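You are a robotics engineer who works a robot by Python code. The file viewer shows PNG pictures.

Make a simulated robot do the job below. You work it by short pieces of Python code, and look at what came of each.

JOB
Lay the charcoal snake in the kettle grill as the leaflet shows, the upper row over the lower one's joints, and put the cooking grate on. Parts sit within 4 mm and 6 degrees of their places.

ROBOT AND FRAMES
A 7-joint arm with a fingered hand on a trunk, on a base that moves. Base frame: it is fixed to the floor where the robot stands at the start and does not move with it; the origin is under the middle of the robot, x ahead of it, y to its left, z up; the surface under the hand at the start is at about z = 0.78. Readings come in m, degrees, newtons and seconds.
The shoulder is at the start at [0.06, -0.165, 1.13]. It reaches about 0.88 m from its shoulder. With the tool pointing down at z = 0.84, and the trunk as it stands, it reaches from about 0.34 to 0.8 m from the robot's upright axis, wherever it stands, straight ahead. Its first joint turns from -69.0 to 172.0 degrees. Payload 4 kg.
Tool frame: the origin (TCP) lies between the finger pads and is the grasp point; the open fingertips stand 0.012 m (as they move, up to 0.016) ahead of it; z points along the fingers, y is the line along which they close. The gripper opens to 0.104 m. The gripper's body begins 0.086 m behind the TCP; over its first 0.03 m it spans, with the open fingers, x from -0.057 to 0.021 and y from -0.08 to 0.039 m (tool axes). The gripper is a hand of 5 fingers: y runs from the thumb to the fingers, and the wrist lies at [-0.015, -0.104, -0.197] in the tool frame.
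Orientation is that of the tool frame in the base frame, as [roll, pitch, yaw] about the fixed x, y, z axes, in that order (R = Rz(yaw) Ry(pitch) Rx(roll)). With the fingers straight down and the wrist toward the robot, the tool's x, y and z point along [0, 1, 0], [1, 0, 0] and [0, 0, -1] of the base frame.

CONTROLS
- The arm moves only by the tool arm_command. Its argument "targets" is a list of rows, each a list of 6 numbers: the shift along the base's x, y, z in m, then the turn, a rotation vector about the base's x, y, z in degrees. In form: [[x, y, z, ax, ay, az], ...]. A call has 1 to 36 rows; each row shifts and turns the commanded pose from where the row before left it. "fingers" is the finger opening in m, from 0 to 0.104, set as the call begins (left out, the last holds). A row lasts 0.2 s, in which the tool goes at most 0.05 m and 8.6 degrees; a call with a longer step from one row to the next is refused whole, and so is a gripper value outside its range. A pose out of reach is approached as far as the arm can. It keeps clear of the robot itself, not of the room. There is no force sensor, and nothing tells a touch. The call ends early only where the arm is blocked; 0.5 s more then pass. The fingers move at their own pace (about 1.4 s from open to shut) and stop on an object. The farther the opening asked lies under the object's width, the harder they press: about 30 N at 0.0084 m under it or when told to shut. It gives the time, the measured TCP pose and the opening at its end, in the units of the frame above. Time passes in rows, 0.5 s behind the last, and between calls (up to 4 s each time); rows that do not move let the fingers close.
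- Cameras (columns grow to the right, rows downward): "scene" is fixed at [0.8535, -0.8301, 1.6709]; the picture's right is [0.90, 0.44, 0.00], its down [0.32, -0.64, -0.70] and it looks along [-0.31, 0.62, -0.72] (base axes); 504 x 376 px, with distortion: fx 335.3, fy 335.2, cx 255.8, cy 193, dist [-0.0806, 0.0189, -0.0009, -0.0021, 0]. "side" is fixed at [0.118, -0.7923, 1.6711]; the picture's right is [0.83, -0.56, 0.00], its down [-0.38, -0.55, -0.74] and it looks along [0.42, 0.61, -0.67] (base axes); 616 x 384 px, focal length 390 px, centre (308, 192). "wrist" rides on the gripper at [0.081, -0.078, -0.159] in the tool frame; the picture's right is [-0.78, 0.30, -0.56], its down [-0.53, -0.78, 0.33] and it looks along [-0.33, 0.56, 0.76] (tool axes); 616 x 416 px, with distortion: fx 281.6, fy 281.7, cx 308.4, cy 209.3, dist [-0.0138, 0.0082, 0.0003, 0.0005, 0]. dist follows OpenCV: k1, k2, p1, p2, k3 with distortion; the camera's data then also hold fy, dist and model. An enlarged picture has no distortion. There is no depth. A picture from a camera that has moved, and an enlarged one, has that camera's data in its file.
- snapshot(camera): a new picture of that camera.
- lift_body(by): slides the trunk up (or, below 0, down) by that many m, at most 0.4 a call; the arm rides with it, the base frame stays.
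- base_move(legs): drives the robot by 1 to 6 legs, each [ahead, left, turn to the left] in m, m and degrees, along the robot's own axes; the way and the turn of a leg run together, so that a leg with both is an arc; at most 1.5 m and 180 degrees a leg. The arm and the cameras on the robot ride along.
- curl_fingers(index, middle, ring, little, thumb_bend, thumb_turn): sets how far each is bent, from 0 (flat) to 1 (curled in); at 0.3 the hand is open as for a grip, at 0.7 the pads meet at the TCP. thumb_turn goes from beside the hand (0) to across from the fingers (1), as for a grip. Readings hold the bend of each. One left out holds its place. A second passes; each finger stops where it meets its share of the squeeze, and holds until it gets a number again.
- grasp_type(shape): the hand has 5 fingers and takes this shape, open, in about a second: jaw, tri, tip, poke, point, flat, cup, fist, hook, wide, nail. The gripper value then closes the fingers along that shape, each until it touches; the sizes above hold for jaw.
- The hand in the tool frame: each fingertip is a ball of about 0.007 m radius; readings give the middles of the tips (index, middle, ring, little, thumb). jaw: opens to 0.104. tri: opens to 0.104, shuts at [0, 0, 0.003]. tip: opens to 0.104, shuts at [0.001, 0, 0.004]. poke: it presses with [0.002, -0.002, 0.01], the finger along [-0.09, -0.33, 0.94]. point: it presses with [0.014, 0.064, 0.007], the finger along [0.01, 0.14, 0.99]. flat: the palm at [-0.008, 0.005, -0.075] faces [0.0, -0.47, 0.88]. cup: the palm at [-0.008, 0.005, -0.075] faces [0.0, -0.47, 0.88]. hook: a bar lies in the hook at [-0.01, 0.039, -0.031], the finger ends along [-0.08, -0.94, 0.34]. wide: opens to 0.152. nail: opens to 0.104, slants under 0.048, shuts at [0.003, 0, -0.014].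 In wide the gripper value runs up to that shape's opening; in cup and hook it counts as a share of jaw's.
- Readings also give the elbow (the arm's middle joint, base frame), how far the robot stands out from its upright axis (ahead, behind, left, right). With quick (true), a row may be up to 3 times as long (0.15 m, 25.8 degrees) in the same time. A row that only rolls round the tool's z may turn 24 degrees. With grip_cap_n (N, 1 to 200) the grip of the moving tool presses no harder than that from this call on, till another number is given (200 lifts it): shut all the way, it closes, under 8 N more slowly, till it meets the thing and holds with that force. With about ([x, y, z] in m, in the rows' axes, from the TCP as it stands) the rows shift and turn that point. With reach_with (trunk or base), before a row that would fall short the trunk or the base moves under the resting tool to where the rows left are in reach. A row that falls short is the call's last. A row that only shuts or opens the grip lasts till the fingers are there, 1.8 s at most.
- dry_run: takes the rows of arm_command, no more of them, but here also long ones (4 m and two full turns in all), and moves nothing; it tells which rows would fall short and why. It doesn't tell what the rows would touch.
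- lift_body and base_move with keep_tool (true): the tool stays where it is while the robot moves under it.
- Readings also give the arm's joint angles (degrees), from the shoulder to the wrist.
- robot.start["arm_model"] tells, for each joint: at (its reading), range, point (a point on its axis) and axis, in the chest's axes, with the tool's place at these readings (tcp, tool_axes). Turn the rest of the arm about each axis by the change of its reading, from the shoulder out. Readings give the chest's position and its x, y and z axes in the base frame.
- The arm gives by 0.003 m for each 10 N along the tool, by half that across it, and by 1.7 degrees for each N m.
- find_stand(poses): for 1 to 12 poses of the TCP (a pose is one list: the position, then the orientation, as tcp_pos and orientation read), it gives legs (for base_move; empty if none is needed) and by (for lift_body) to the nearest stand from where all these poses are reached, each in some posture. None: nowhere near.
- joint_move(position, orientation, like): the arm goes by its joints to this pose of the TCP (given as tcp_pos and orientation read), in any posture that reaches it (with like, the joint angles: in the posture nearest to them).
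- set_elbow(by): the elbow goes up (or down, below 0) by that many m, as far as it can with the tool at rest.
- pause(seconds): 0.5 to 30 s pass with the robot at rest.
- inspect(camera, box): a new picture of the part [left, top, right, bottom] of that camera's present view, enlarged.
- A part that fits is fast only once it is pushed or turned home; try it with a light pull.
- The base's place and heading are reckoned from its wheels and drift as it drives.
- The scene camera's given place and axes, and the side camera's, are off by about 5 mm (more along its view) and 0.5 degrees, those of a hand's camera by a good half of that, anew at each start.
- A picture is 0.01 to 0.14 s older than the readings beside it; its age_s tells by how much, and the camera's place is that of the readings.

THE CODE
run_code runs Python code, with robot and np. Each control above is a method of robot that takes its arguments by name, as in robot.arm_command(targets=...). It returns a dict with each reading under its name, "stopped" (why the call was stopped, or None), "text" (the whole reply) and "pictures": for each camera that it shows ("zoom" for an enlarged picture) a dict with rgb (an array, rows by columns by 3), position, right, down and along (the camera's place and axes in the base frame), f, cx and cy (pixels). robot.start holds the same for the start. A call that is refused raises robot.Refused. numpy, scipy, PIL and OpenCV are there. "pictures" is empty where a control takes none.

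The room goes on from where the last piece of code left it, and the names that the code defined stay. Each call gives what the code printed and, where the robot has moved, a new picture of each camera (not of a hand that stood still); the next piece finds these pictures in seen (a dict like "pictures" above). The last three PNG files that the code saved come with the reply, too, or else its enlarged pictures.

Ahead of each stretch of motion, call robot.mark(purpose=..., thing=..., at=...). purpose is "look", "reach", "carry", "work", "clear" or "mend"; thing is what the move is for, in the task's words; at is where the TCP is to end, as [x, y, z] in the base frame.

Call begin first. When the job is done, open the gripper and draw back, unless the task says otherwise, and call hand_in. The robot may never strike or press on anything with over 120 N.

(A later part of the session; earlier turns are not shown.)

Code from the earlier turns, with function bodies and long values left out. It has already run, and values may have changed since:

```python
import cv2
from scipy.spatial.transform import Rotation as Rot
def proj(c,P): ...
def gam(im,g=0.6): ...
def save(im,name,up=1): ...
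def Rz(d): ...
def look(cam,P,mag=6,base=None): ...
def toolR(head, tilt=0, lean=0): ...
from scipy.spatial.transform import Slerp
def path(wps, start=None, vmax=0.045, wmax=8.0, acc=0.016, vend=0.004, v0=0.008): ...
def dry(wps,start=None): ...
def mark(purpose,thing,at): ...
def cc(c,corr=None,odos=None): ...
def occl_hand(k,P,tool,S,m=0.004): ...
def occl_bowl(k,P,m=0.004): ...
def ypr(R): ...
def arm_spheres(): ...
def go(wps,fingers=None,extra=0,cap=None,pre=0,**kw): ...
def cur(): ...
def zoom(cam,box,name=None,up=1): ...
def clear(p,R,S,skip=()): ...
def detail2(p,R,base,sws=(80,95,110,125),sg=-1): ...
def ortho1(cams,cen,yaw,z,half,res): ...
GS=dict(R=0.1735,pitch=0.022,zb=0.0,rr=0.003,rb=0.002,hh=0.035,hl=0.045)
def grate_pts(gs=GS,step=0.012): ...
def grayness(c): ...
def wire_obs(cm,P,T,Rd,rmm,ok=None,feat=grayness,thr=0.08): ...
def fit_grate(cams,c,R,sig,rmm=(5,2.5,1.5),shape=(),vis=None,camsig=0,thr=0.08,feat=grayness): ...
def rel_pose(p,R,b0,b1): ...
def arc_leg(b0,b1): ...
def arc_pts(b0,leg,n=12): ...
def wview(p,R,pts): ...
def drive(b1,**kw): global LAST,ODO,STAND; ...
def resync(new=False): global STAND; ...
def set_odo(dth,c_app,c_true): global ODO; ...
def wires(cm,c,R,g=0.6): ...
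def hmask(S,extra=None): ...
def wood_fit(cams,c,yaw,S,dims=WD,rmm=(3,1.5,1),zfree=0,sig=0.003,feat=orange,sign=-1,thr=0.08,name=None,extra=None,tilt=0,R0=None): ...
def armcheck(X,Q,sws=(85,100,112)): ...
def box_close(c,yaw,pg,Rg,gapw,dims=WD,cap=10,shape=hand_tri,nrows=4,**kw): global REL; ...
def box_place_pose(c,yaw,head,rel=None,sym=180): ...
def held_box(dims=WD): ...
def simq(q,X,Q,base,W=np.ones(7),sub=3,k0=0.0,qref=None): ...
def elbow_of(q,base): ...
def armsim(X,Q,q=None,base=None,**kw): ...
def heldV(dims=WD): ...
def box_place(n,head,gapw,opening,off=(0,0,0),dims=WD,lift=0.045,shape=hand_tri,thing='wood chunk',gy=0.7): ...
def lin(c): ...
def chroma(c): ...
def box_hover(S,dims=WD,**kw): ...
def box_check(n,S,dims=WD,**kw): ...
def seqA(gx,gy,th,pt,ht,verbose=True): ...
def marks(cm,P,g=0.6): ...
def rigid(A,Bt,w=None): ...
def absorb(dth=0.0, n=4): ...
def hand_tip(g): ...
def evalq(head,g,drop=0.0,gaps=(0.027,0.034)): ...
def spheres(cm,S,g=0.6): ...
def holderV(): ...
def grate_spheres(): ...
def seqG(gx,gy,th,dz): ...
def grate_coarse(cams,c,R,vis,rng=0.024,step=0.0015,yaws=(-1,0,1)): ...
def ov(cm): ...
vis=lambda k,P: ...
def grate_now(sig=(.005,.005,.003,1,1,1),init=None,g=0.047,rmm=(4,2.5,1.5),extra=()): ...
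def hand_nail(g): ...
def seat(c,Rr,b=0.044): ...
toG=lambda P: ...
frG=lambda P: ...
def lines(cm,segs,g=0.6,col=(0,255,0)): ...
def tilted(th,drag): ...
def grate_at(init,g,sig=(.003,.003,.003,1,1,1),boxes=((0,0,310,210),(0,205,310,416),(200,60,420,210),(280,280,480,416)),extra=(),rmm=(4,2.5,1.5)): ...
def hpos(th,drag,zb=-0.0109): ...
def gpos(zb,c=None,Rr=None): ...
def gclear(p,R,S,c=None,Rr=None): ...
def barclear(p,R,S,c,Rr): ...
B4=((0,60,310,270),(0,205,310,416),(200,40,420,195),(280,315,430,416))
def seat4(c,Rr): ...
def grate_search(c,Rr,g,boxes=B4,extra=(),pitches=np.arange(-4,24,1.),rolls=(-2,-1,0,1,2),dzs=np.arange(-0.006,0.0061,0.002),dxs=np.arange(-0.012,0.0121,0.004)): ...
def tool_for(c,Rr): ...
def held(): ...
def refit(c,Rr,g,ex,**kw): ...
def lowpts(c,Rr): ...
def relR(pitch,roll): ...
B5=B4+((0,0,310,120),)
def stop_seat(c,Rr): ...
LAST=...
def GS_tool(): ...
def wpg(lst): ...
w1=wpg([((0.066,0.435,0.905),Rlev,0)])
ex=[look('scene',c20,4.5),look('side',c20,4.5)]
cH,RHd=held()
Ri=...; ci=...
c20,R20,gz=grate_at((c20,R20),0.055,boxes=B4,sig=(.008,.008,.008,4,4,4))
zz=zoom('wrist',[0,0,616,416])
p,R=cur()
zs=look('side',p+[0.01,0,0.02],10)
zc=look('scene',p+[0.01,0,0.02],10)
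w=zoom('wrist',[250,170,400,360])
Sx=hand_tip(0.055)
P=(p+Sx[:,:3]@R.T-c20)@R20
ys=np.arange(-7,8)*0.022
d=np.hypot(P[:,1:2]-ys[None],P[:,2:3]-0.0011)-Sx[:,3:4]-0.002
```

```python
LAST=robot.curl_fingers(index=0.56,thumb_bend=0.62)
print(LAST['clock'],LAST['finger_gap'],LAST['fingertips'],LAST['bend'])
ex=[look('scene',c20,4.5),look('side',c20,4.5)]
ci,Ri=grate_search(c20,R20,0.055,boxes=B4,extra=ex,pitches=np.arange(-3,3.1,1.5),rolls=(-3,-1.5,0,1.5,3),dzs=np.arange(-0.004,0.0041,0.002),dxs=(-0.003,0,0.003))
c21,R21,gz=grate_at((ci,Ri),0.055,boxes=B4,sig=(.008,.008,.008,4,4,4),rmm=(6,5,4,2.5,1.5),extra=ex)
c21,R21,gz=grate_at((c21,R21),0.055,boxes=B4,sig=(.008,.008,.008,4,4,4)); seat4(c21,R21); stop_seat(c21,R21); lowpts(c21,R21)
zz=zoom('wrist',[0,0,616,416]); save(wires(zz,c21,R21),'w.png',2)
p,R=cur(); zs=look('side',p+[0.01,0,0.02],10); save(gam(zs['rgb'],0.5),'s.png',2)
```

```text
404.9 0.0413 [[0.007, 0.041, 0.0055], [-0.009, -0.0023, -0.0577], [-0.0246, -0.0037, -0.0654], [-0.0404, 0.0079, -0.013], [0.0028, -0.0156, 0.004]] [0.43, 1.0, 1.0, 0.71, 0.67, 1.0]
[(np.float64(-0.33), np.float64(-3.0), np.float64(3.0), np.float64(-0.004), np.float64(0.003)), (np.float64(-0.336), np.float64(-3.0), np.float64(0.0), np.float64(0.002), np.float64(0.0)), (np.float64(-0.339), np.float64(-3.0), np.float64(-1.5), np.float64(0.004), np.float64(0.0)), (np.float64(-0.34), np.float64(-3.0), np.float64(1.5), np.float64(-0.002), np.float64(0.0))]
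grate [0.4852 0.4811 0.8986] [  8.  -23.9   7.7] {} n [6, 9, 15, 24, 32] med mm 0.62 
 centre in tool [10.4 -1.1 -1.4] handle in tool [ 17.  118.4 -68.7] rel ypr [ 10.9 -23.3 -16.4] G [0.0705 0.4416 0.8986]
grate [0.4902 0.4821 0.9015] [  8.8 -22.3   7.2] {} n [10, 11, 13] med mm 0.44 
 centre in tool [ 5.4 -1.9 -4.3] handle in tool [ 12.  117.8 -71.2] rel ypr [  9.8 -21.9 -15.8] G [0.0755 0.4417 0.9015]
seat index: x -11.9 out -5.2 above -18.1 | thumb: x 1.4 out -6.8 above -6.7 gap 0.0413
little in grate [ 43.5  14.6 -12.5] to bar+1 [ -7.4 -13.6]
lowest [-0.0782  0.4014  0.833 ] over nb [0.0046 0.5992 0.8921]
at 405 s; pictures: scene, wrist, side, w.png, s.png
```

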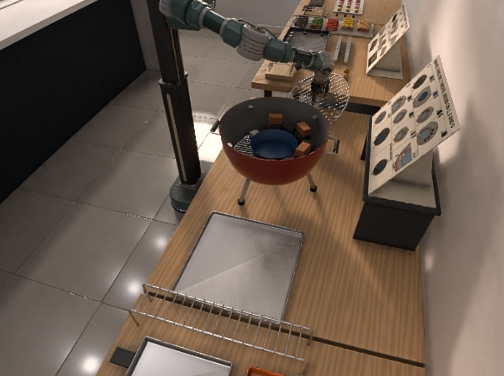

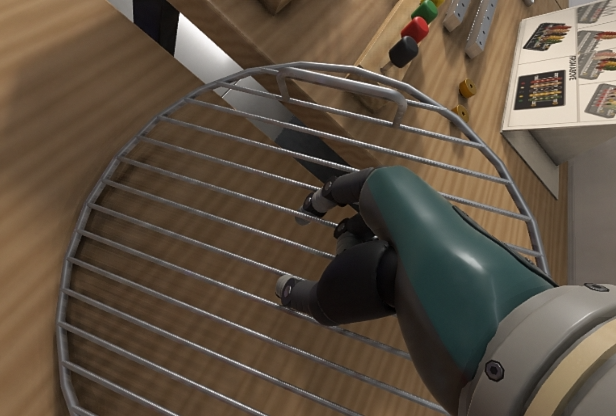

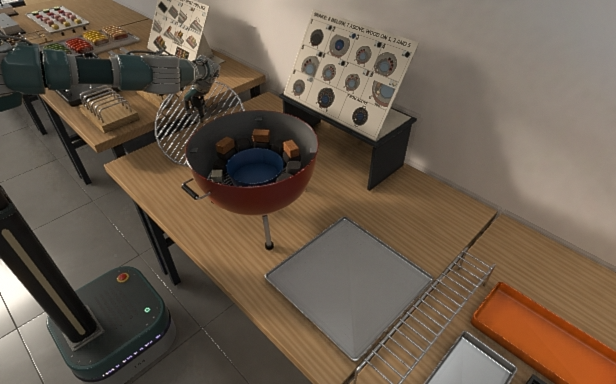

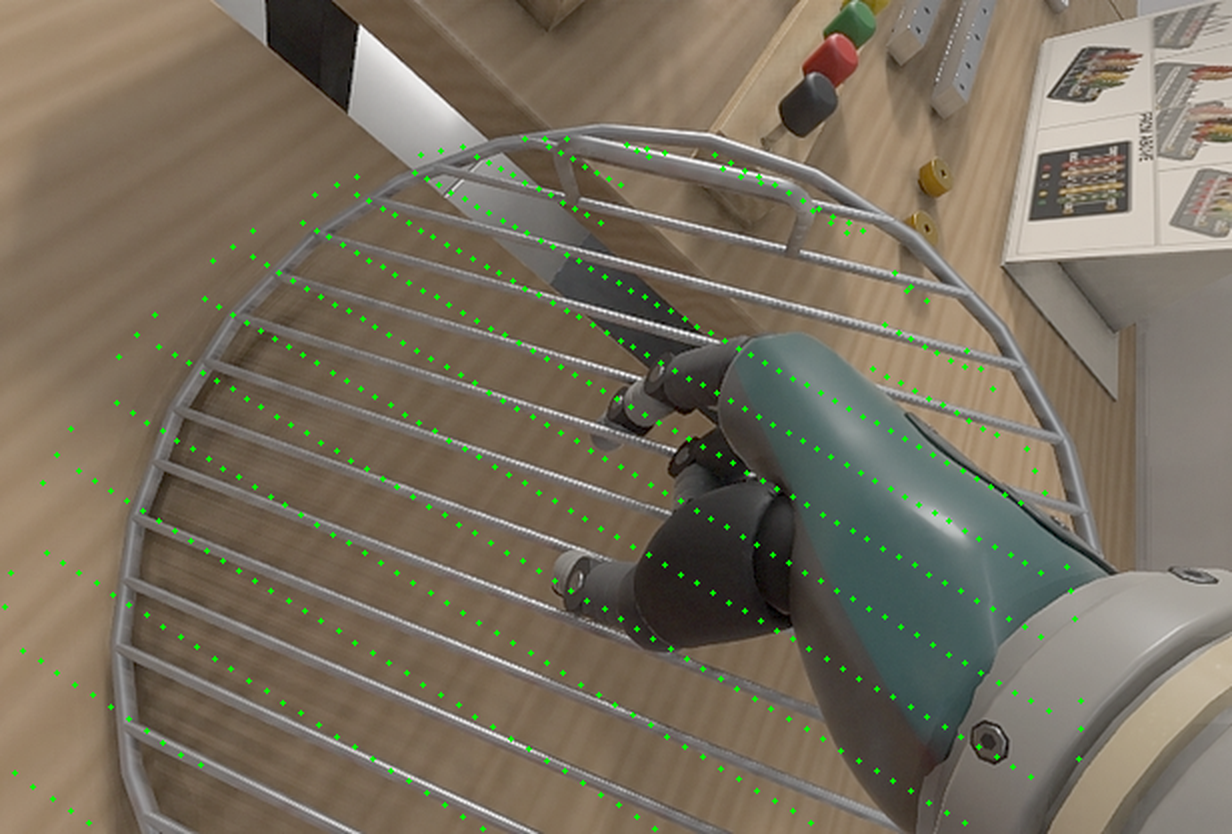

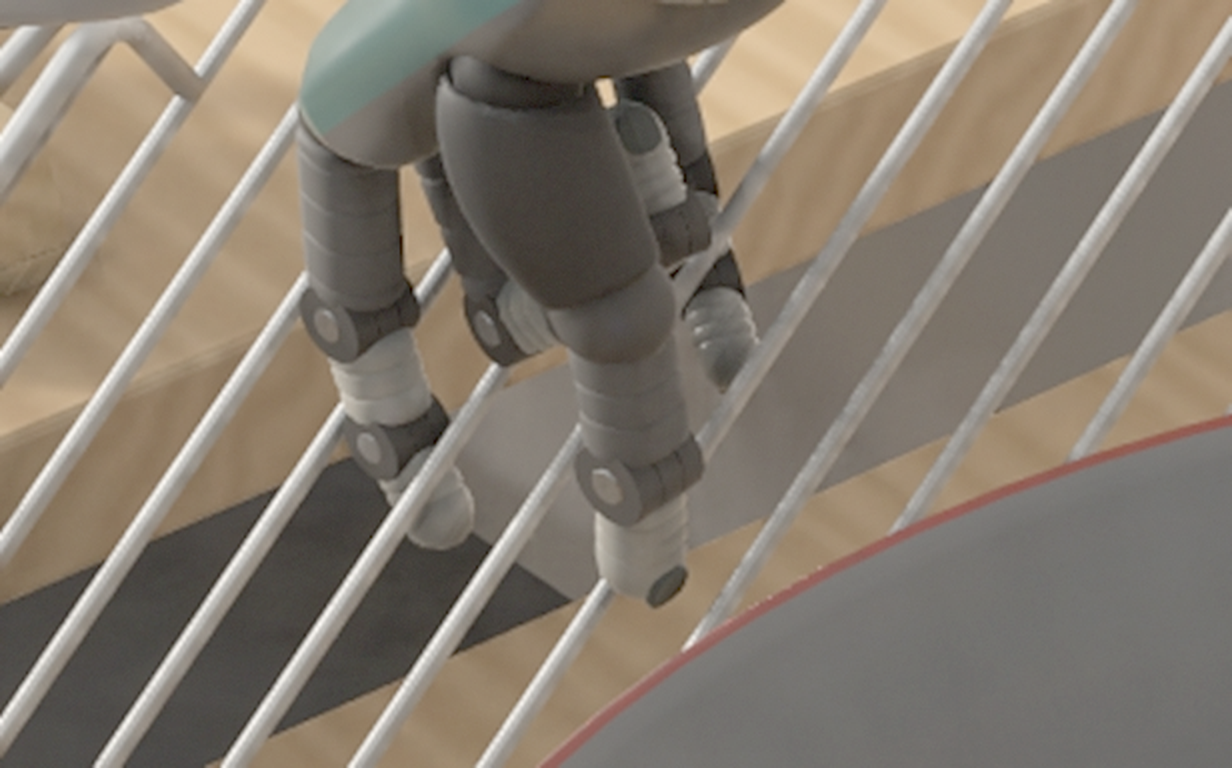

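```python
p,R=cur()
fixedc=[look('scene',c20,4.0),look('side',c20,4.0)]
save(gam(fixedc[0]['rgb'],0.6),'sc.png',2); save(gam(fixedc[1]['rgb'],0.6),'s.png',2)
# global search: rotate about the index contact
gzs=[zoom('wrist',[40,40,330,235]),zoom('wrist',[40,220,330,416]),zoom('wrist',[280,40,570,235])]+fixedc
Sn=np.vstack([hand_tip(0.045),arm_spheres()]); tool=cur()
vis=lambda k,P:~occl_hand(k,P,tool,Sn,0.004)&(~occl_bowl(k,P,0.004))
Pm,Tm,Rdm,Km=grate_pts(GS,0.02); ks=[cc(cm) for cm in gzs]
gsm=[cv2.GaussianBlur(grayness(cm).astype(np.float32),(0,0),1.5) for cm in gzs]
def score(c,Rr,oks):
    W_=Pm@Rr.T+c; s=n=0
    for k,g_,ok in zip(ks,gsm,oks):
        uv=proj(k,W_[ok]); m=(uv[:,0]>1)&(uv[:,0]<g_.shape[1]-1)&(uv[:,1]>1)&(uv[:,1]<g_.shape[0]-1); w=np.where(Km==0,3,1.)[ok][m]; s+=(g_[uv[m,1].astype(int),uv[m,0].astype(int)]*w).sum(); n+=w.sum()
    return s/n
from scipy.optimize import differential_evolution
def mk(x): return c20+x[:3],Rz(x[3])@Rot.from_euler('YX',[x[4],x[5]],degrees=True).as_matrix()
c0_,R0_=mk(np.array([0,0,-0.01,0,-33,18])); oks=[vis(k,Pm@R0_.T+c0_) for k in ks]
r=differential_evolution(lambda x:-score(*mk(x),oks),[(-0.03,0.03),(-0.02,0.03),(-0.035,0.01),(-25,20),(-50,-15),(0,40)],popsize=25,maxiter=120,seed=1,tol=1e-4,polish=False)
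print(r.x,r.fun); ci,Ri=mk(r.x)
B6=((40,40,330,235),(40,220,330,416),(280,40,570,235))
c21,R21,gz=grate_at((ci,Ri),0.045,boxes=B6,sig=(.008,.008,.008,4,4,4),rmm=(5,4,2.5,1.5),extra=fixedc); seat4(c21,R21); stop_seat(c21,R21); lowpts(c21,R21)
zz=zoom('wrist',[0,0,616,416]); save(wires(zz,c21,R21),'w.png',2)
```

```text
[  0.0107  -0.0089  -0.0167 -15.9471 -19.2367  32.3443] 0.21088775822220082
grate [0.492  0.4745 0.8836] [-15.1 -19.6  31.4] {} n [20, 13, 19, 30, 36] med mm 0.62 
 centre in tool [ 5.3 -7.1 14.5] handle in tool [-11.5  76.2 -93.2] rel ypr [ 32.8 -16.1 -38.9] G [0.076  0.4339 0.8836]
seat index: x -23.9 out -3.0 above -13.3 | thumb: x 9.3 out -22.7 above 8.9 gap 0.0413
little in grate [36.7 40.4 -9.4] to bar+1 [ 18.4 -10.5]
lowest [-0.0381  0.3542  0.7808] over nb [0.0466 0.5961 0.9361]
at 405 s; pictures: sc.png, s.png, w.png
```

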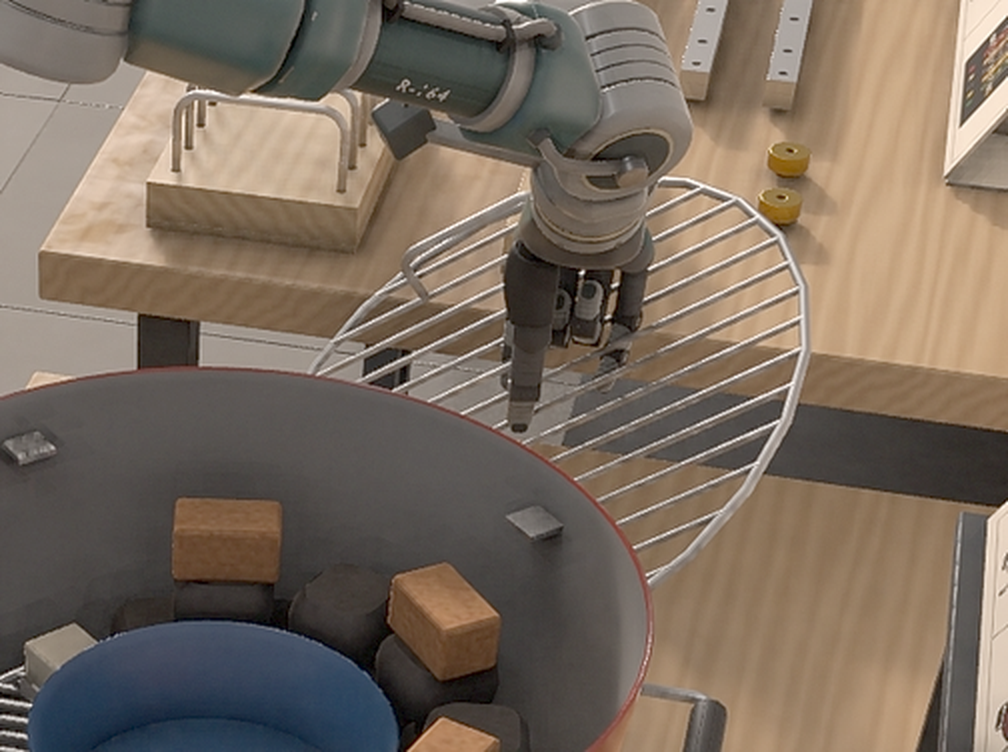

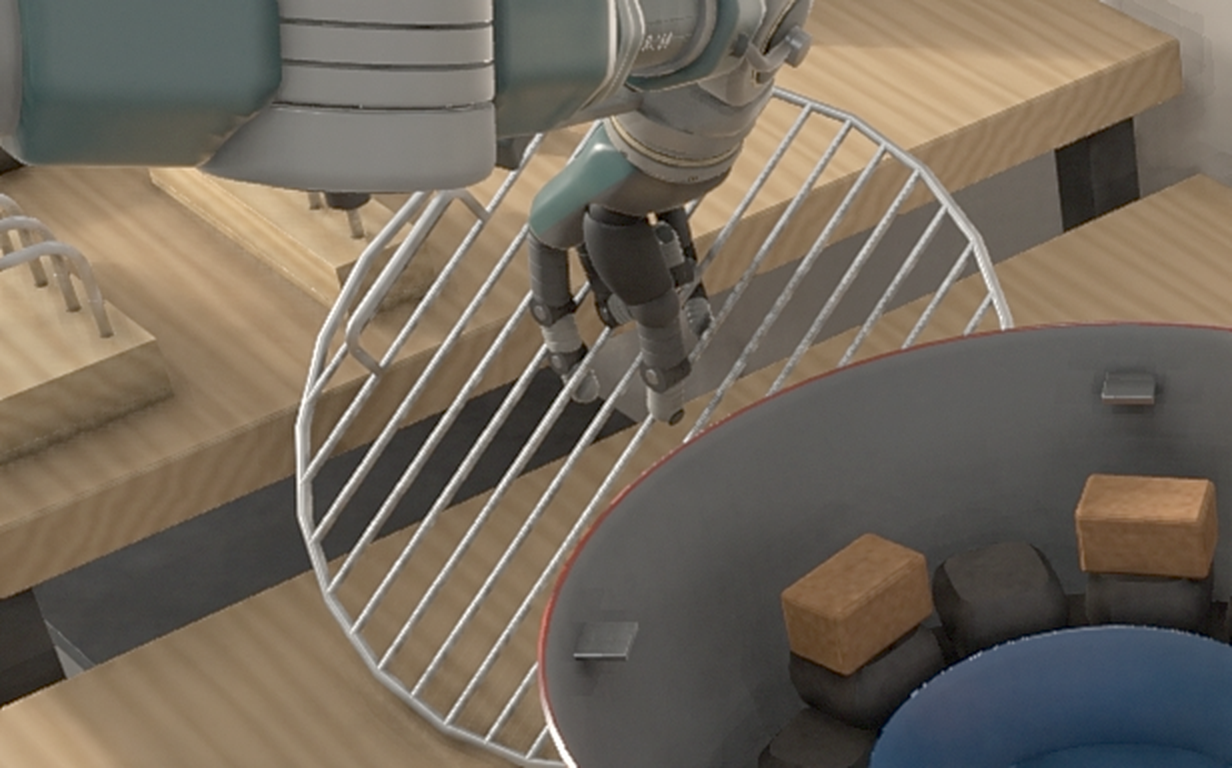

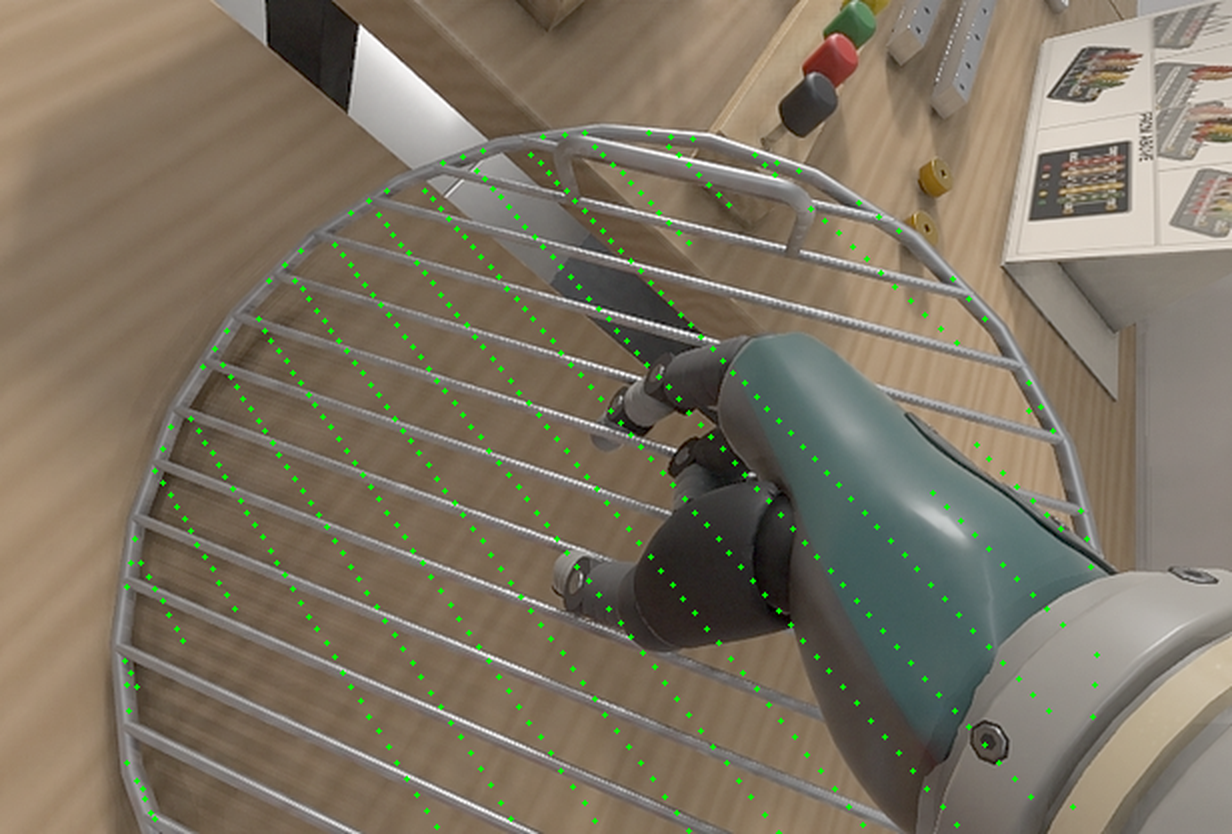

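```python
cb,Rb=c21.copy(),R21.copy()
def mk2(x): return cb+x[:3],Rb@Rot.from_rotvec(np.radians([x[4],x[5],0])).as_matrix()@Rz(x[3])
oks=[vis(k,Pm@(Rb@Rz(27)).T+cb) for k in ks]
r=differential_evolution(lambda x:-score(*mk2(x),oks),[(-0.006,0.006)]*3+[(10,45),(-3,3),(-3,3)],popsize=20,maxiter=80,seed=1,tol=1e-4,polish=False)
print(r.x,r.fun); ci,Ri=mk2(r.x)
c21,R21,gz=grate_at((ci,Ri),0.045,boxes=B6,sig=(.008,.008,.008,4,4,4),rmm=(5,4,2.5,1.5),extra=fixedc); seat4(c21,R21); stop_seat(c21,R21); lowpts(c21,R21)
zz=zoom('wrist',[0,0,616,416]); save(wires(zz,c21,R21),'w.png',2); save(wires(fixedc[0],c21,R21),'sc.png',2); save(wires(fixedc[1],c21,R21),'s.png',2)
```

```text
[-0.0005  0.0016 -0.0001 32.3155 -0.641  -0.0022] 0.12458427580606314
grate [0.4922 0.4758 0.8837] [ 18.  -32.7  15.6] {} n [69, 86, 38, 81, 124] med mm 0.19 
 centre in tool [ 4.8 -6.  14.2] handle in tool [ 49.6  99.8 -60.9] rel ypr [  2.6 -33.5 -25.1] G [0.0764 0.4351 0.8837]
seat index: x 1.2 out 2.5 above -12.2 | thumb: x 7.6 out -16.4 above 9.4 gap 0.0413
little in grate [52.1 13.6 -8.4] to bar+1 [-8.4 -9.5]
lowest [-0.0345  0.3493  0.7824] over nb [0.0294 0.5969 0.923 ]
at 405 s; pictures: w.png, sc.png, s.png
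```

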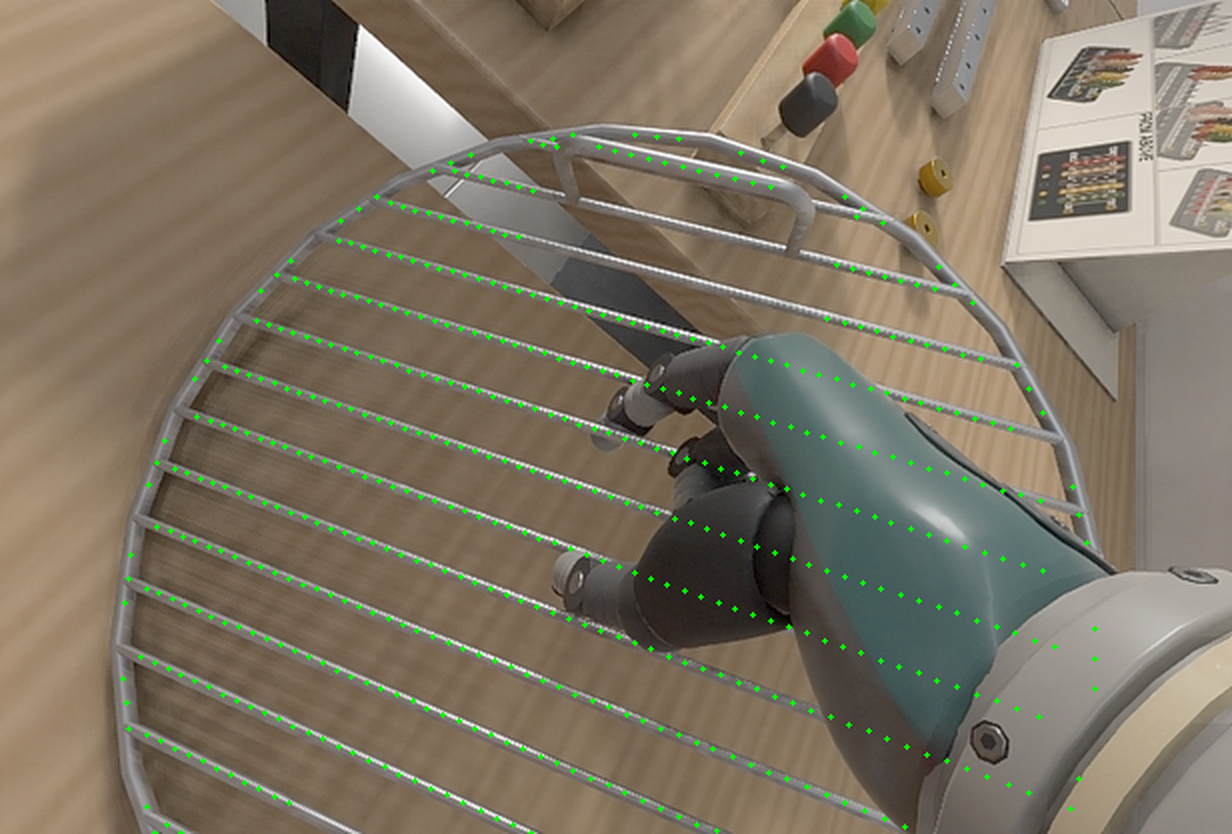

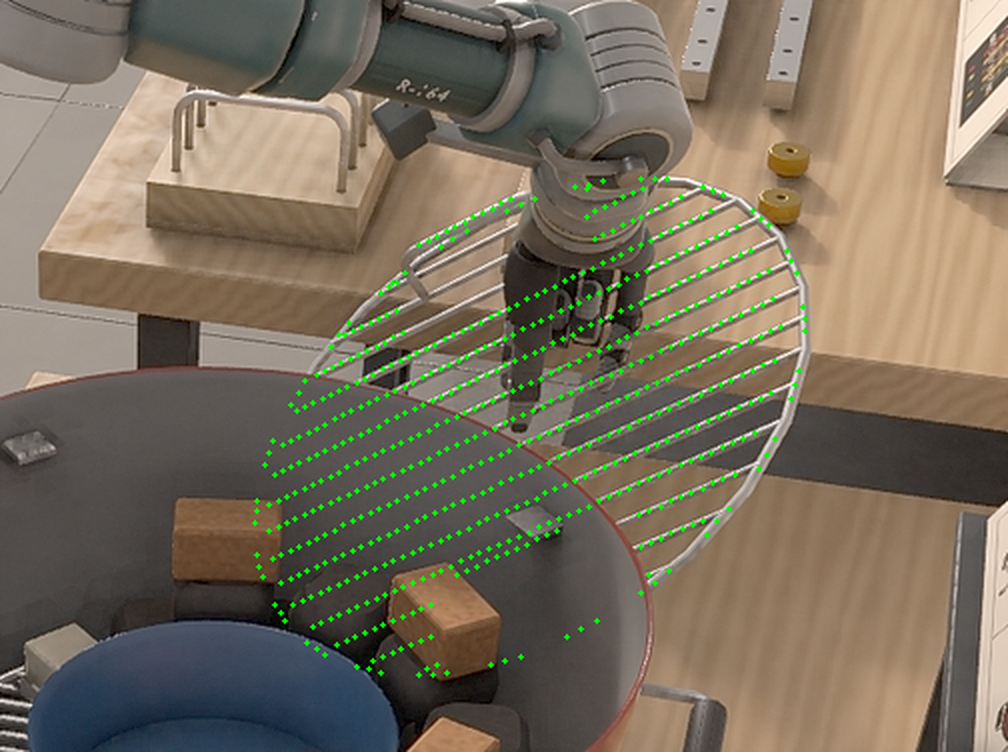

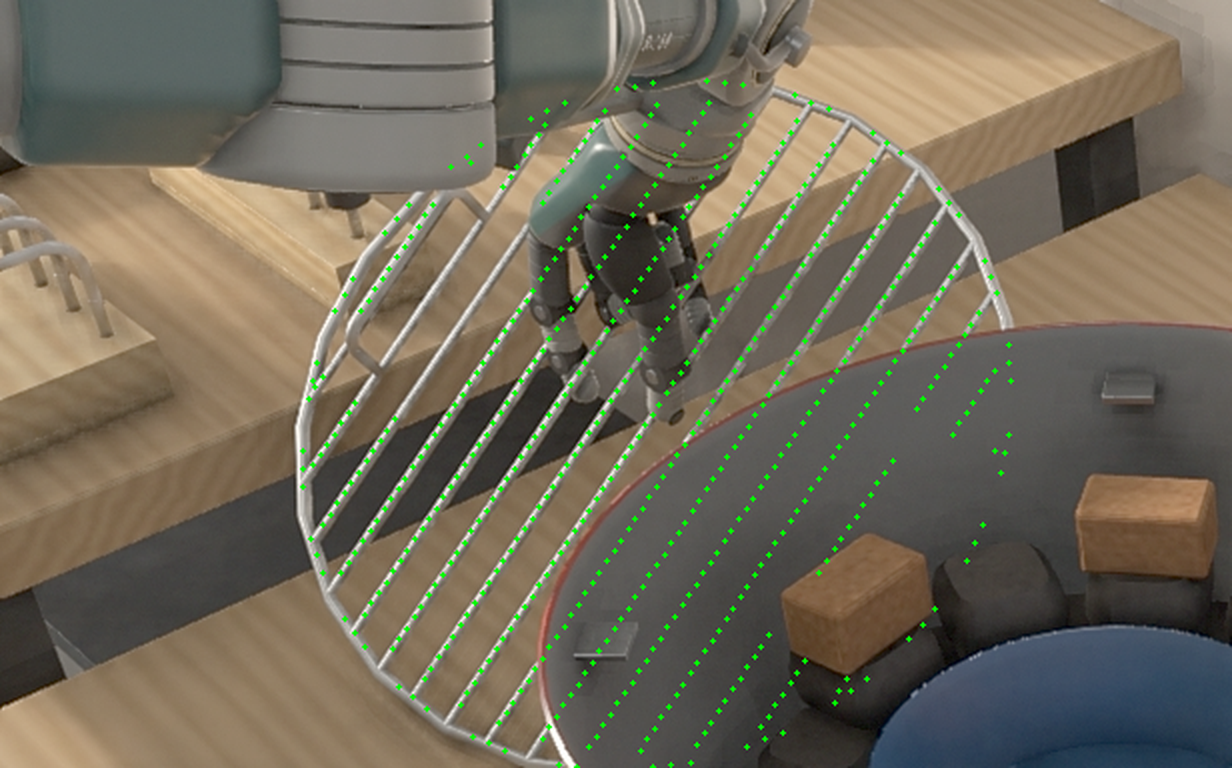

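```python
c21,R21,gz=grate_at((c21,R21),0.045,boxes=B6,sig=(.008,.008,.008,4,4,4)); lowpts(c21,R21)
p,R=cur(); REL=(R.T@(c21-p),R.T@R21)
ringL=np.c_[0.173*np.cos(np.radians(np.arange(0,360,15))),0.173*np.sin(np.radians(np.arange(0,360,15))),np.zeros(24)]
ringF=np.c_[0.173*np.cos(np.radians(np.arange(0,360,1))),0.173*np.sin(np.radians(np.arange(0,360,1))),np.zeros(360)]
z0=(ringL@R21.T+c21)[:,2].min(); print('z0',z0)
Rend=Rz(13.0)@Rot.from_euler('x',14.4,degrees=True).as_matrix(); cend=frG((0.080,0.457,0.8245))
sl=Slerp([0,1],Rot.from_matrix([R21,Rend])); wl=[]; hk=np.array([0.02,0.04,0.0])
for u in np.linspace(0,1,9)[1:]:
    Ru=sl(u).as_matrix(); w_=1-(1-u)**1.6; cu=c21*(1-w_)+cend*w_; cu[2]=z0+(0.7815-z0)*u-(ringL@Ru.T)[:,2].min()
    pu,Rtu=tool_for(cu,Ru)
    # 3 degrees more wedge at the end, about the hooks
    Rw=Rot.from_rotvec(-Ru[:,0]*np.radians(3*u)).as_matrix(); h=cu+Ru@hk; pu=h+Rw@(pu-h); Rtu=Rw@Rtu
    wl.append((pu,Rtu,0.01)); G=toG(ringF@Ru.T+cu); m=G[:,1]>0.596
    print(round(u,2),toG(cu),'low',G[G[:,2].argmin()],'edge z',G[m][:,2].min().round(4) if m.any() else None,'ymax',G[:,1].max().round(3),{k:round(v*1000) for k,v in clear(pu,Rtu,hand_tip(0.05),('grate','gh1','gh-1')).items() if v<0.06})
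X,Q=path(wl,vmax=0.008,wmax=2.2,v0=0.002,acc=0.003,vend=0.002); print(len(X),armsim(X,Q)); print(ypr(wl[-1][1]),dry(wl))
```

```text
grate [0.4919 0.4757 0.8841] [ 18.  -33.1  15.6] {} n [69, 84, 39] med mm 0.08 
 centre in tool [ 5.1 -6.1 13.8] handle in tool [ 50.4  99.7 -61. ] rel ypr [  2.6 -33.8 -25.1] G [0.0761 0.4351 0.8841]
lowest [-0.0428  0.3617  0.7821] over nb [0.0288 0.5969 0.9232]
z0 0.7828826175861656
0.12 [0.0769 0.4393 0.8756] low [-0.0396  0.3515  0.7825] edge z 0.9012 ymax 0.603 {}
0.25 [0.0775 0.4432 0.8664] low [-0.0388  0.3464  0.7825] edge z 0.8884 ymax 0.608 {}
0.38 [0.0782 0.4467 0.8568] low [-0.0349  0.3392  0.782 ] edge z 0.8779 ymax 0.612 {}
0.5 [0.0787 0.4498 0.848 ] low [-0.0254  0.3284  0.7821] edge z 0.8704 ymax 0.615 {'floor': 60}
0.62 [0.0792 0.4524 0.8395] low [-0.0116  0.317   0.7818] edge z 0.864 ymax 0.619 {'floor': 50}
0.75 [0.0796 0.4546 0.8326] low [0.0123 0.3035 0.7818] edge z 0.8607 ymax 0.621 {'floor': 43}
0.88 [0.0799 0.4562 0.8272] low [0.0446 0.2931 0.7817] edge z 0.8595 ymax 0.623 {'floor': 36}
1.0 [0.08   0.457  0.8245] low [0.0877 0.2896 0.7815] edge z 0.8593 ymax 0.625 {'floor': 33}
19 arm clear 59 at 17, margin -2829 (j5), sw -122..166 end -65, q [60.0, 1788.0, -118.0, -11.0, 1770.0, -2418.0, 98.0]
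[-173.   -33.4 -165.3] would fall short: row 4, 5, 6, 7, 8 (row 4: the arm is stretched; short by 0.008 m and 4.0 degrees; no clear posture reaches the last pose from here; it does with the base 0.1 m ahead and 0.0 to the left and the trunk moved by -0.15; with reach_with the robot looks for a place from which the rows are in reach)
fingertips at the last pose, as now bent (base frame): [[0.485, 0.536, 0.827], [0.543, 0.519, 0.876], [0.561, 0.522, 0.874], [0.546, 0.517, 0.82], [0.506, 0.486, 0.835]]
at 405 s; pictures: scene, wrist, side, 1546_zoom.png, 1547_zoom.png, 1548_zoom.png
```

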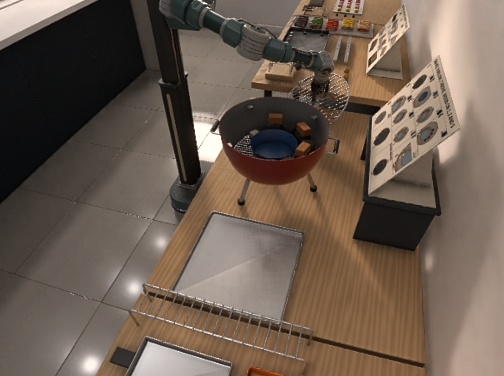

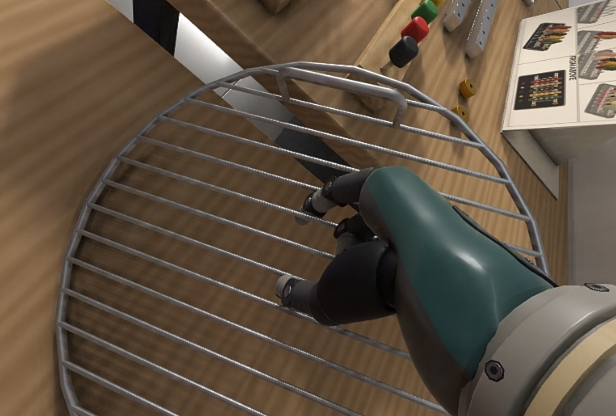

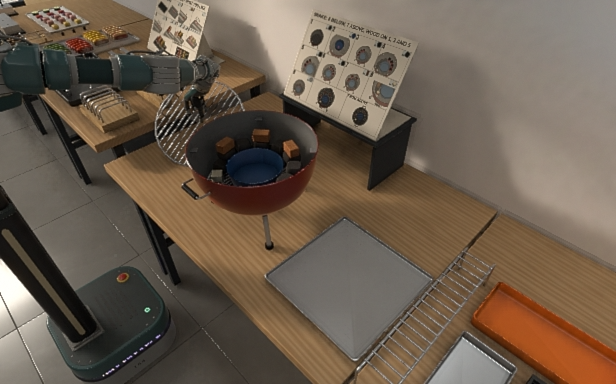

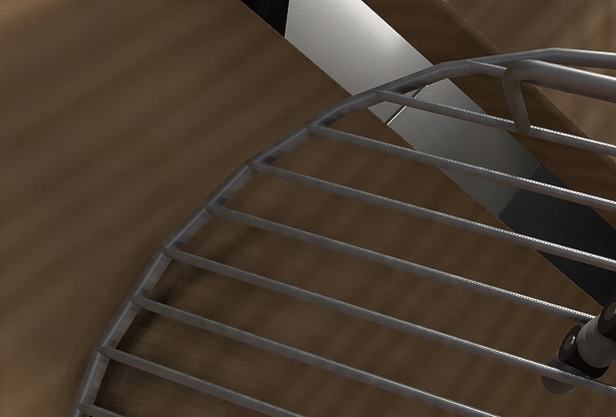

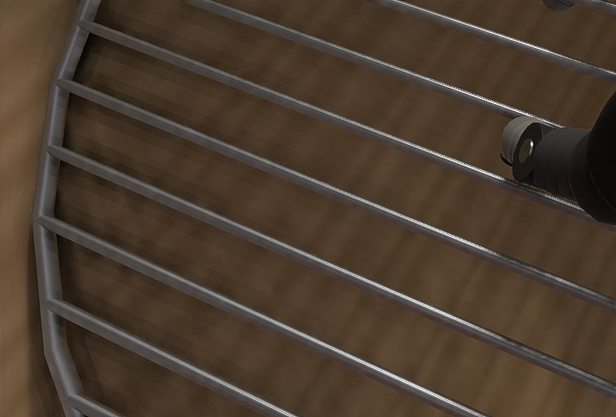

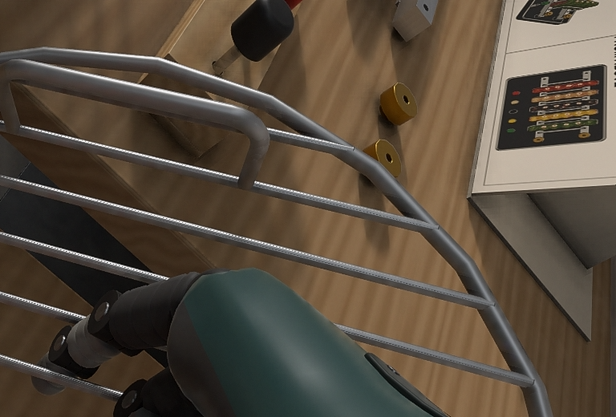

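```python
p,R=cur(); hk=np.array([0.003,0.044,0.001]); hkT=R.T@(c21+R21@hk-p); print(hkT*1000)
cend=frG((0.080,0.463,0.8235)); Rend=Rz(13.0)@Rot.from_euler('x',14.1,degrees=True).as_matrix()
sl=Slerp([0,1],Rot.from_matrix([R21,Rend])); wl=[]; ex_=Rz(12)[:,0]; ey_=Rz(12)[:,1]
def edge_gap(cu,Ru):
    G=toG(ringF@Ru.T+cu); d=np.where((G[:,1]>0.599)&(G[:,2]>0.858),G[:,2]-0.858,np.hypot(np.minimum(G[:,1]-0.599,0),np.maximum(G[:,2]-0.858,0))); ins=(G[:,1]>0.599)&(G[:,2]<0.858)
    return (d.min()-0.003) if not ins.any() else -0.003-np.minimum(G[ins,1]-0.599,0.858-G[ins,2]).max()
for u in np.linspace(0,1,9)[1:]:
    Ru=sl(u).as_matrix(); w_=1-(1-u)**2.2; cu=c21*(1-w_)+cend*w_; cu[2]=z0+(0.7815-z0)*u-(ringL@Ru.T)[:,2].min()
    # keep the rim on, not in, the edge: roll up a little where needed
    for it in range(40):
        if edge_gap(cu,Ru)>-0.0003: break
        Ru=Rot.from_rotvec(ex_*np.radians(0.1)).as_matrix()@Ru; cu[2]=z0+(0.7815-z0)*u-(ringL@Ru.T)[:,2].min()
    tl=10*min(1,u/0.55); ln=10*max(0,(u-0.6)/0.4)
    Rtu=Rot.from_rotvec(ex_*np.radians(ln)).as_matrix()@Rot.from_rotvec(ey_*np.radians(tl)).as_matrix()@R
    pu=cu+Ru@hk-Rtu@hkT; wl.append((pu,Rtu,0.01)); G=toG(ringF@Ru.T+cu)
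    print(round(u,2),toG(cu),ypr(Ru).round(1),'low',G[G[:,2].argmin()],'gap',round(edge_gap(cu,Ru)*1000,1),'ymax',G[:,1].max().round(3),'rel',ypr(Rtu.T@Ru@toolR(90)).round(1))
X,Q=path(wl,vmax=0.007,wmax=2.0,v0=0.002,acc=0.003,vend=0.002); print(len(X),armsim(X,Q)); print(dry(wl))
```

```text
[11.6867 33.7168 -4.1348]
0.12 [0.0771 0.4422 0.8755] [ 17.3 -28.9  15.6] low [-0.0393  0.3543  0.7825] gap 22.5 ymax 0.606 rel [  2.8 -31.9 -24.6]
0.25 [0.0779 0.4482 0.8663] [ 16.7 -24.8  15.5] low [-0.0384  0.3514  0.7825] gap 15.3 ymax 0.613 rel [  3.  -30.  -24.2]
0.38 [0.0786 0.4531 0.8567] [ 16.1 -20.6  15.4] low [-0.0345  0.3455  0.7821] gap 8.5 ymax 0.618 rel [  3.2 -28.  -23.8]
0.5 [0.0792 0.4569 0.8477] [ 15.5 -16.5  15.2] low [-0.025   0.3354  0.7821] gap 3.0 ymax 0.623 rel [  3.5 -26.1 -23.4]
0.62 [0.0795 0.4598 0.8398] [ 14.8 -12.4  15.3] low [-0.0113  0.3245  0.7818] gap -0.1 ymax 0.626 rel [  3.6 -22.8 -22.7]
0.75 [0.0798 0.4617 0.834 ] [14.2 -8.3 15.5] low [0.0125 0.3111 0.7818] gap -0.3 ymax 0.628 rel [  3.2 -18.6 -19.6]
0.88 [0.08   0.4627 0.829 ] [13.6 -4.1 15.3] low [0.0476 0.2995 0.7817] gap 0.1 ymax 0.629 rel [  3.3 -14.4 -16.2]
1.0 [0.08  0.463 0.826] [13.  -0.  14.9] low [0.0877 0.296  0.7815] gap -0.2 ymax 0.63 rel [  3.8 -10.2 -12.8]
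15 arm clear 53 at 12, margin -2713 (j5), sw -90..174 end -44, q [-835.0, 188.0, 41.0, 1803.0, 2877.0, -285.0, -1359.0]
would fall short: row 5, 6, 7, 8 (row 5: the arm is stretched; short by 0.007 m and 1.0 degrees; the last pose is in reach with the trunk moved by -0.1 m; with reach_with the robot looks for a place from which the rows are in reach)
fingertips at the last pose, as now bent (base frame): [[0.487, 0.545, 0.829], [0.528, 0.512, 0.886], [0.545, 0.514, 0.891], [0.548, 0.53, 0.837], [0.51, 0.495, 0.827]]
at 405 s; pictures: scene, wrist, side
```

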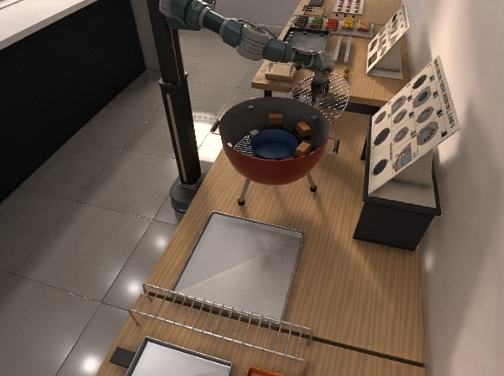

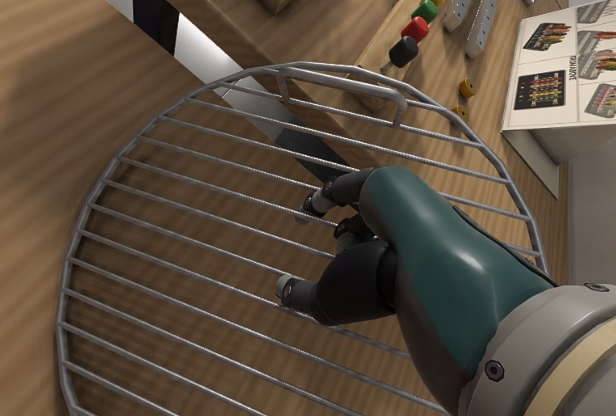

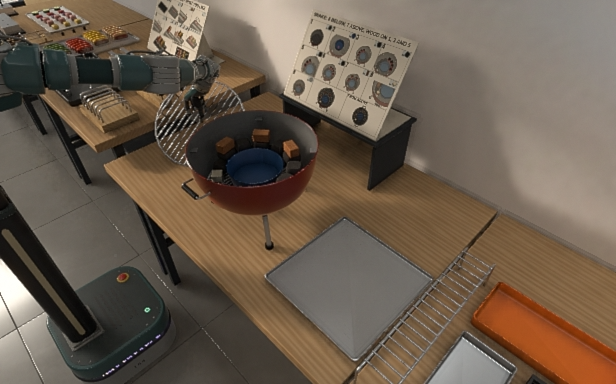

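```python
def lowplan(xe,follow=0.62,verbose=True,ye=0.463):
    p,R=cur(); cend=frG((xe,ye,0.8235)); sl=Slerp([0,1],Rot.from_matrix([R21,Rend])); wl=[]; gl=[]; g0=toG(c21); Rf=None
    for u in np.linspace(0,1,9)[1:]:
        Ru=sl(u).as_matrix(); wy=1-(1-u)**2.2; wx=min(1,u/0.75); wx=wx*(1.5-0.5*wx)
        cu=frG((g0[0]+(xe-g0[0])*wx,g0[1]+(ye-g0[1])*wy,0)); cu[2]=z0+(0.7815-z0)*u-(ringL@Ru.T)[:,2].min()
        for it in range(40):
            if edge_gap(cu,Ru)>-0.0003: break
            Ru=Rot.from_rotvec(ex_*np.radians(0.1)).as_matrix()@Ru; cu[2]=z0+(0.7815-z0)*u-(ringL@Ru.T)[:,2].min()
        if u<=follow+0.01: Rtu=Rf=Ru@REL[1].T
        else: Rtu=Rot.from_rotvec(ex_*np.radians(8*(u-follow)/(1-follow))).as_matrix()@Rf
        pu=cu+Ru@hk-Rtu@hkT; wl.append((pu,Rtu,0.01)); gl.append((cu,Ru)); G=toG(ringF@Ru.T+cu)
        if verbose: print(round(u,2),toG(cu),ypr(Ru).round(1),'low',G[G[:,2].argmin()],'gap',round(edge_gap(cu,Ru)*1000,1),'ymax',G[:,1].max().round(3),'rel',ypr(Rtu.T@Ru@toolR(90)).round(1))
    return wl,gl
for xe in (0.03,0.015,0.0):
    wl,gl=lowplan(xe,verbose=xe==0.015); X,Q=path(wl,vmax=0.008,wmax=2.2,v0=0.002,acc=0.003,vend=0.002); print(xe,len(X),armsim(X,Q)); print(dry(wl)[:160])
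```

```text
Traceback (most recent call last):
  File "code249", line 15, in <module>
    wl,gl=lowplan(xe,verbose=xe==0.015); X,Q=path(wl,vmax=0.008,wmax=2.2,v0=0.002,acc=0.003,vend=0.002); print(xe,len(X),armsim(X,Q)); print(dry(wl)[:160])
                                                                                                                         ~~~~~~^^^^^
  File "code161", line 18, in armsim
    cl=[fastclear(armS(shoulder(base),elbow_of(q_,base),X[j]+Rm[j]@WT)) for j,q_ in enumerate(qs)]; m=np.minimum(qs-RG[:,0],RG[:,1]-qs)
        ~~~~~~~~~^^^^^^^^^^^^^^^^^^^^^^^^^^^^^^^^^^^^^^^^^^^^^^^^^^^^^^
  File "code145", line 5, in fastclear
    d+=[(dbox(P,gl(GP,a,0.2,0,1.0),a+GP['yaw'],[0.022,0.047,0.014])-r).min() for a in (0,180)]
                ~~^^^^^^^^^^^^^^^^
TypeError: 'list' object is not callable
at 405 s; pictures: none, as the robot has not moved
```

```python
import linecache,re,ast
src={k:''.join(v[2]) for k,v in linecache.cache.items() if k.startswith('code') and len(v)>2}
defs={}
for k in sorted(src,key=lambda s:int(re.sub(r'\D','',s) or 0)):
    try: tr=ast.parse(src[k])
    except Exception: continue
    for n in tr.body:
        if isinstance(n,ast.FunctionDef): defs.setdefault(n.name,[]).append((k,ast.get_source_segment(src[k],n)))
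        elif isinstance(n,ast.Assign) and isinstance(n.value,ast.Lambda) and isinstance(n.targets[0],ast.Name): defs.setdefault(n.targets[0].id,[]).append((k,ast.get_source_segment(src[k],n)))
print(len(src),[(n,[d[0] for d in v]) for n,v in defs.items() if not callable(globals().get(n))])
print([(n,[d[0] for d in v]) for n,v in defs.items() if len(v)>1 and int(v[-1][0][4:])>=218])
print(defs['gl'][-1])
```

```text
251 [('rr', ['code17', 'code17']), ('gl', ['code19']), ('sc_', ['code24', 'code25']), ('cH', ['code41'])]
[('score', ['code15', 'code245']), ('vis', ['code24', 'code25', 'code158', 'code196', 'code198', 'code245']), ('mk', ['code139', 'code245']), ('hpos', ['code215', 'code220', 'code221'])]
('code19', "def gl(g,a,r,t,z):\n    A=np.radians(a+g['yaw']); return np.array([g['x']+r*np.cos(A)-t*np.sin(A),g['y']+r*np.sin(A)+t*np.cos(A),z])")
at 405 s; pictures: none, as the robot has not moved
```

```python
exec(defs['gl'][-1][1])
for xe in (0.03,0.015,0.0):
    wl,gls=lowplan(xe,verbose=xe==0.015); X,Q=path(wl,vmax=0.008,wmax=2.2,v0=0.002,acc=0.003,vend=0.002); print(xe,len(X),armsim(X,Q)); print(dry(wl)[:160])
```

```text
0.03 16 arm clear 70 at 13, margin -3 (j4), sw -89..98 end -89, q [62.0, -10.0, -95.0, -2.0, 129.0, -82.0, -91.0]
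would fall short: row 7, 8 (row 7: the arm is stretched; short by 0.007 m and 2.0 degrees; the last pose is in reach with the trunk moved by -0.05 m; with reach
0.12 [0.0617 0.4422 0.8755] [ 17.3 -28.9  15.6] low [-0.0548  0.3543  0.7825] gap 22.5 ymax 0.606 rel [  2.6 -33.8 -25.1]
0.25 [0.0489 0.4482 0.8663] [ 16.7 -24.8  15.5] low [-0.0674  0.3514  0.7825] gap 15.3 ymax 0.613 rel [  2.6 -33.8 -25.1]
0.38 [0.0379 0.4531 0.8567] [ 16.1 -20.6  15.4] low [-0.0752  0.3455  0.7821] gap 8.5 ymax 0.618 rel [  2.6 -33.8 -25.1]
0.5 [0.0286 0.4569 0.8477] [ 15.5 -16.5  15.2] low [-0.0756  0.3354  0.7821] gap 3.0 ymax 0.623 rel [  2.6 -33.8 -25.1]
0.62 [0.0209 0.4598 0.8398] [ 14.8 -12.4  15.3] low [-0.0699  0.3245  0.7818] gap -0.1 ymax 0.626 rel [  2.6 -33.8 -25.1]
0.75 [0.015  0.4617 0.834 ] [14.2 -8.3 15.5] low [-0.0523  0.3111  0.7818] gap -0.3 ymax 0.628 rel [  2.1 -29.6 -22.2]
0.88 [0.015  0.4627 0.829 ] [13.6 -4.1 15.3] low [-0.0173  0.2995  0.7817] gap 0.1 ymax 0.629 rel [  2.  -25.4 -19.3]
1.0 [0.015 0.463 0.826] [13.  -0.  14.9] low [0.0227 0.296  0.7815] gap -0.2 ymax 0.63 rel [  2.3 -21.2 -16.3]
0.015 17 arm clear 105 at 13, margin 19 (j4), sw 91..98 end 91, q [63.0, 1.0, -97.0, 21.0, 129.0, -74.0, -81.0]
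every row is in reach
fingertips at the last pose, as now bent (base frame): [[0.422, 0.532, 0.829], [0.472, 0.504, 0.881], [0.489, 0.507, 0.883], [0.483, 0.516
0.0 18 arm clear 88 at 17, margin 29 (j2), sw 92..98 end 92, q [63.0, 7.0, -98.0, 34.0, 128.0, -70.0, -76.0]
every row is in reach
fingertips at the last pose, as now bent (base frame): [[0.407, 0.529, 0.829], [0.457, 0.501, 0.881], [0.475, 0.504, 0.883], [0.469, 0.513
at 405 s; pictures: scene, wrist, side
```

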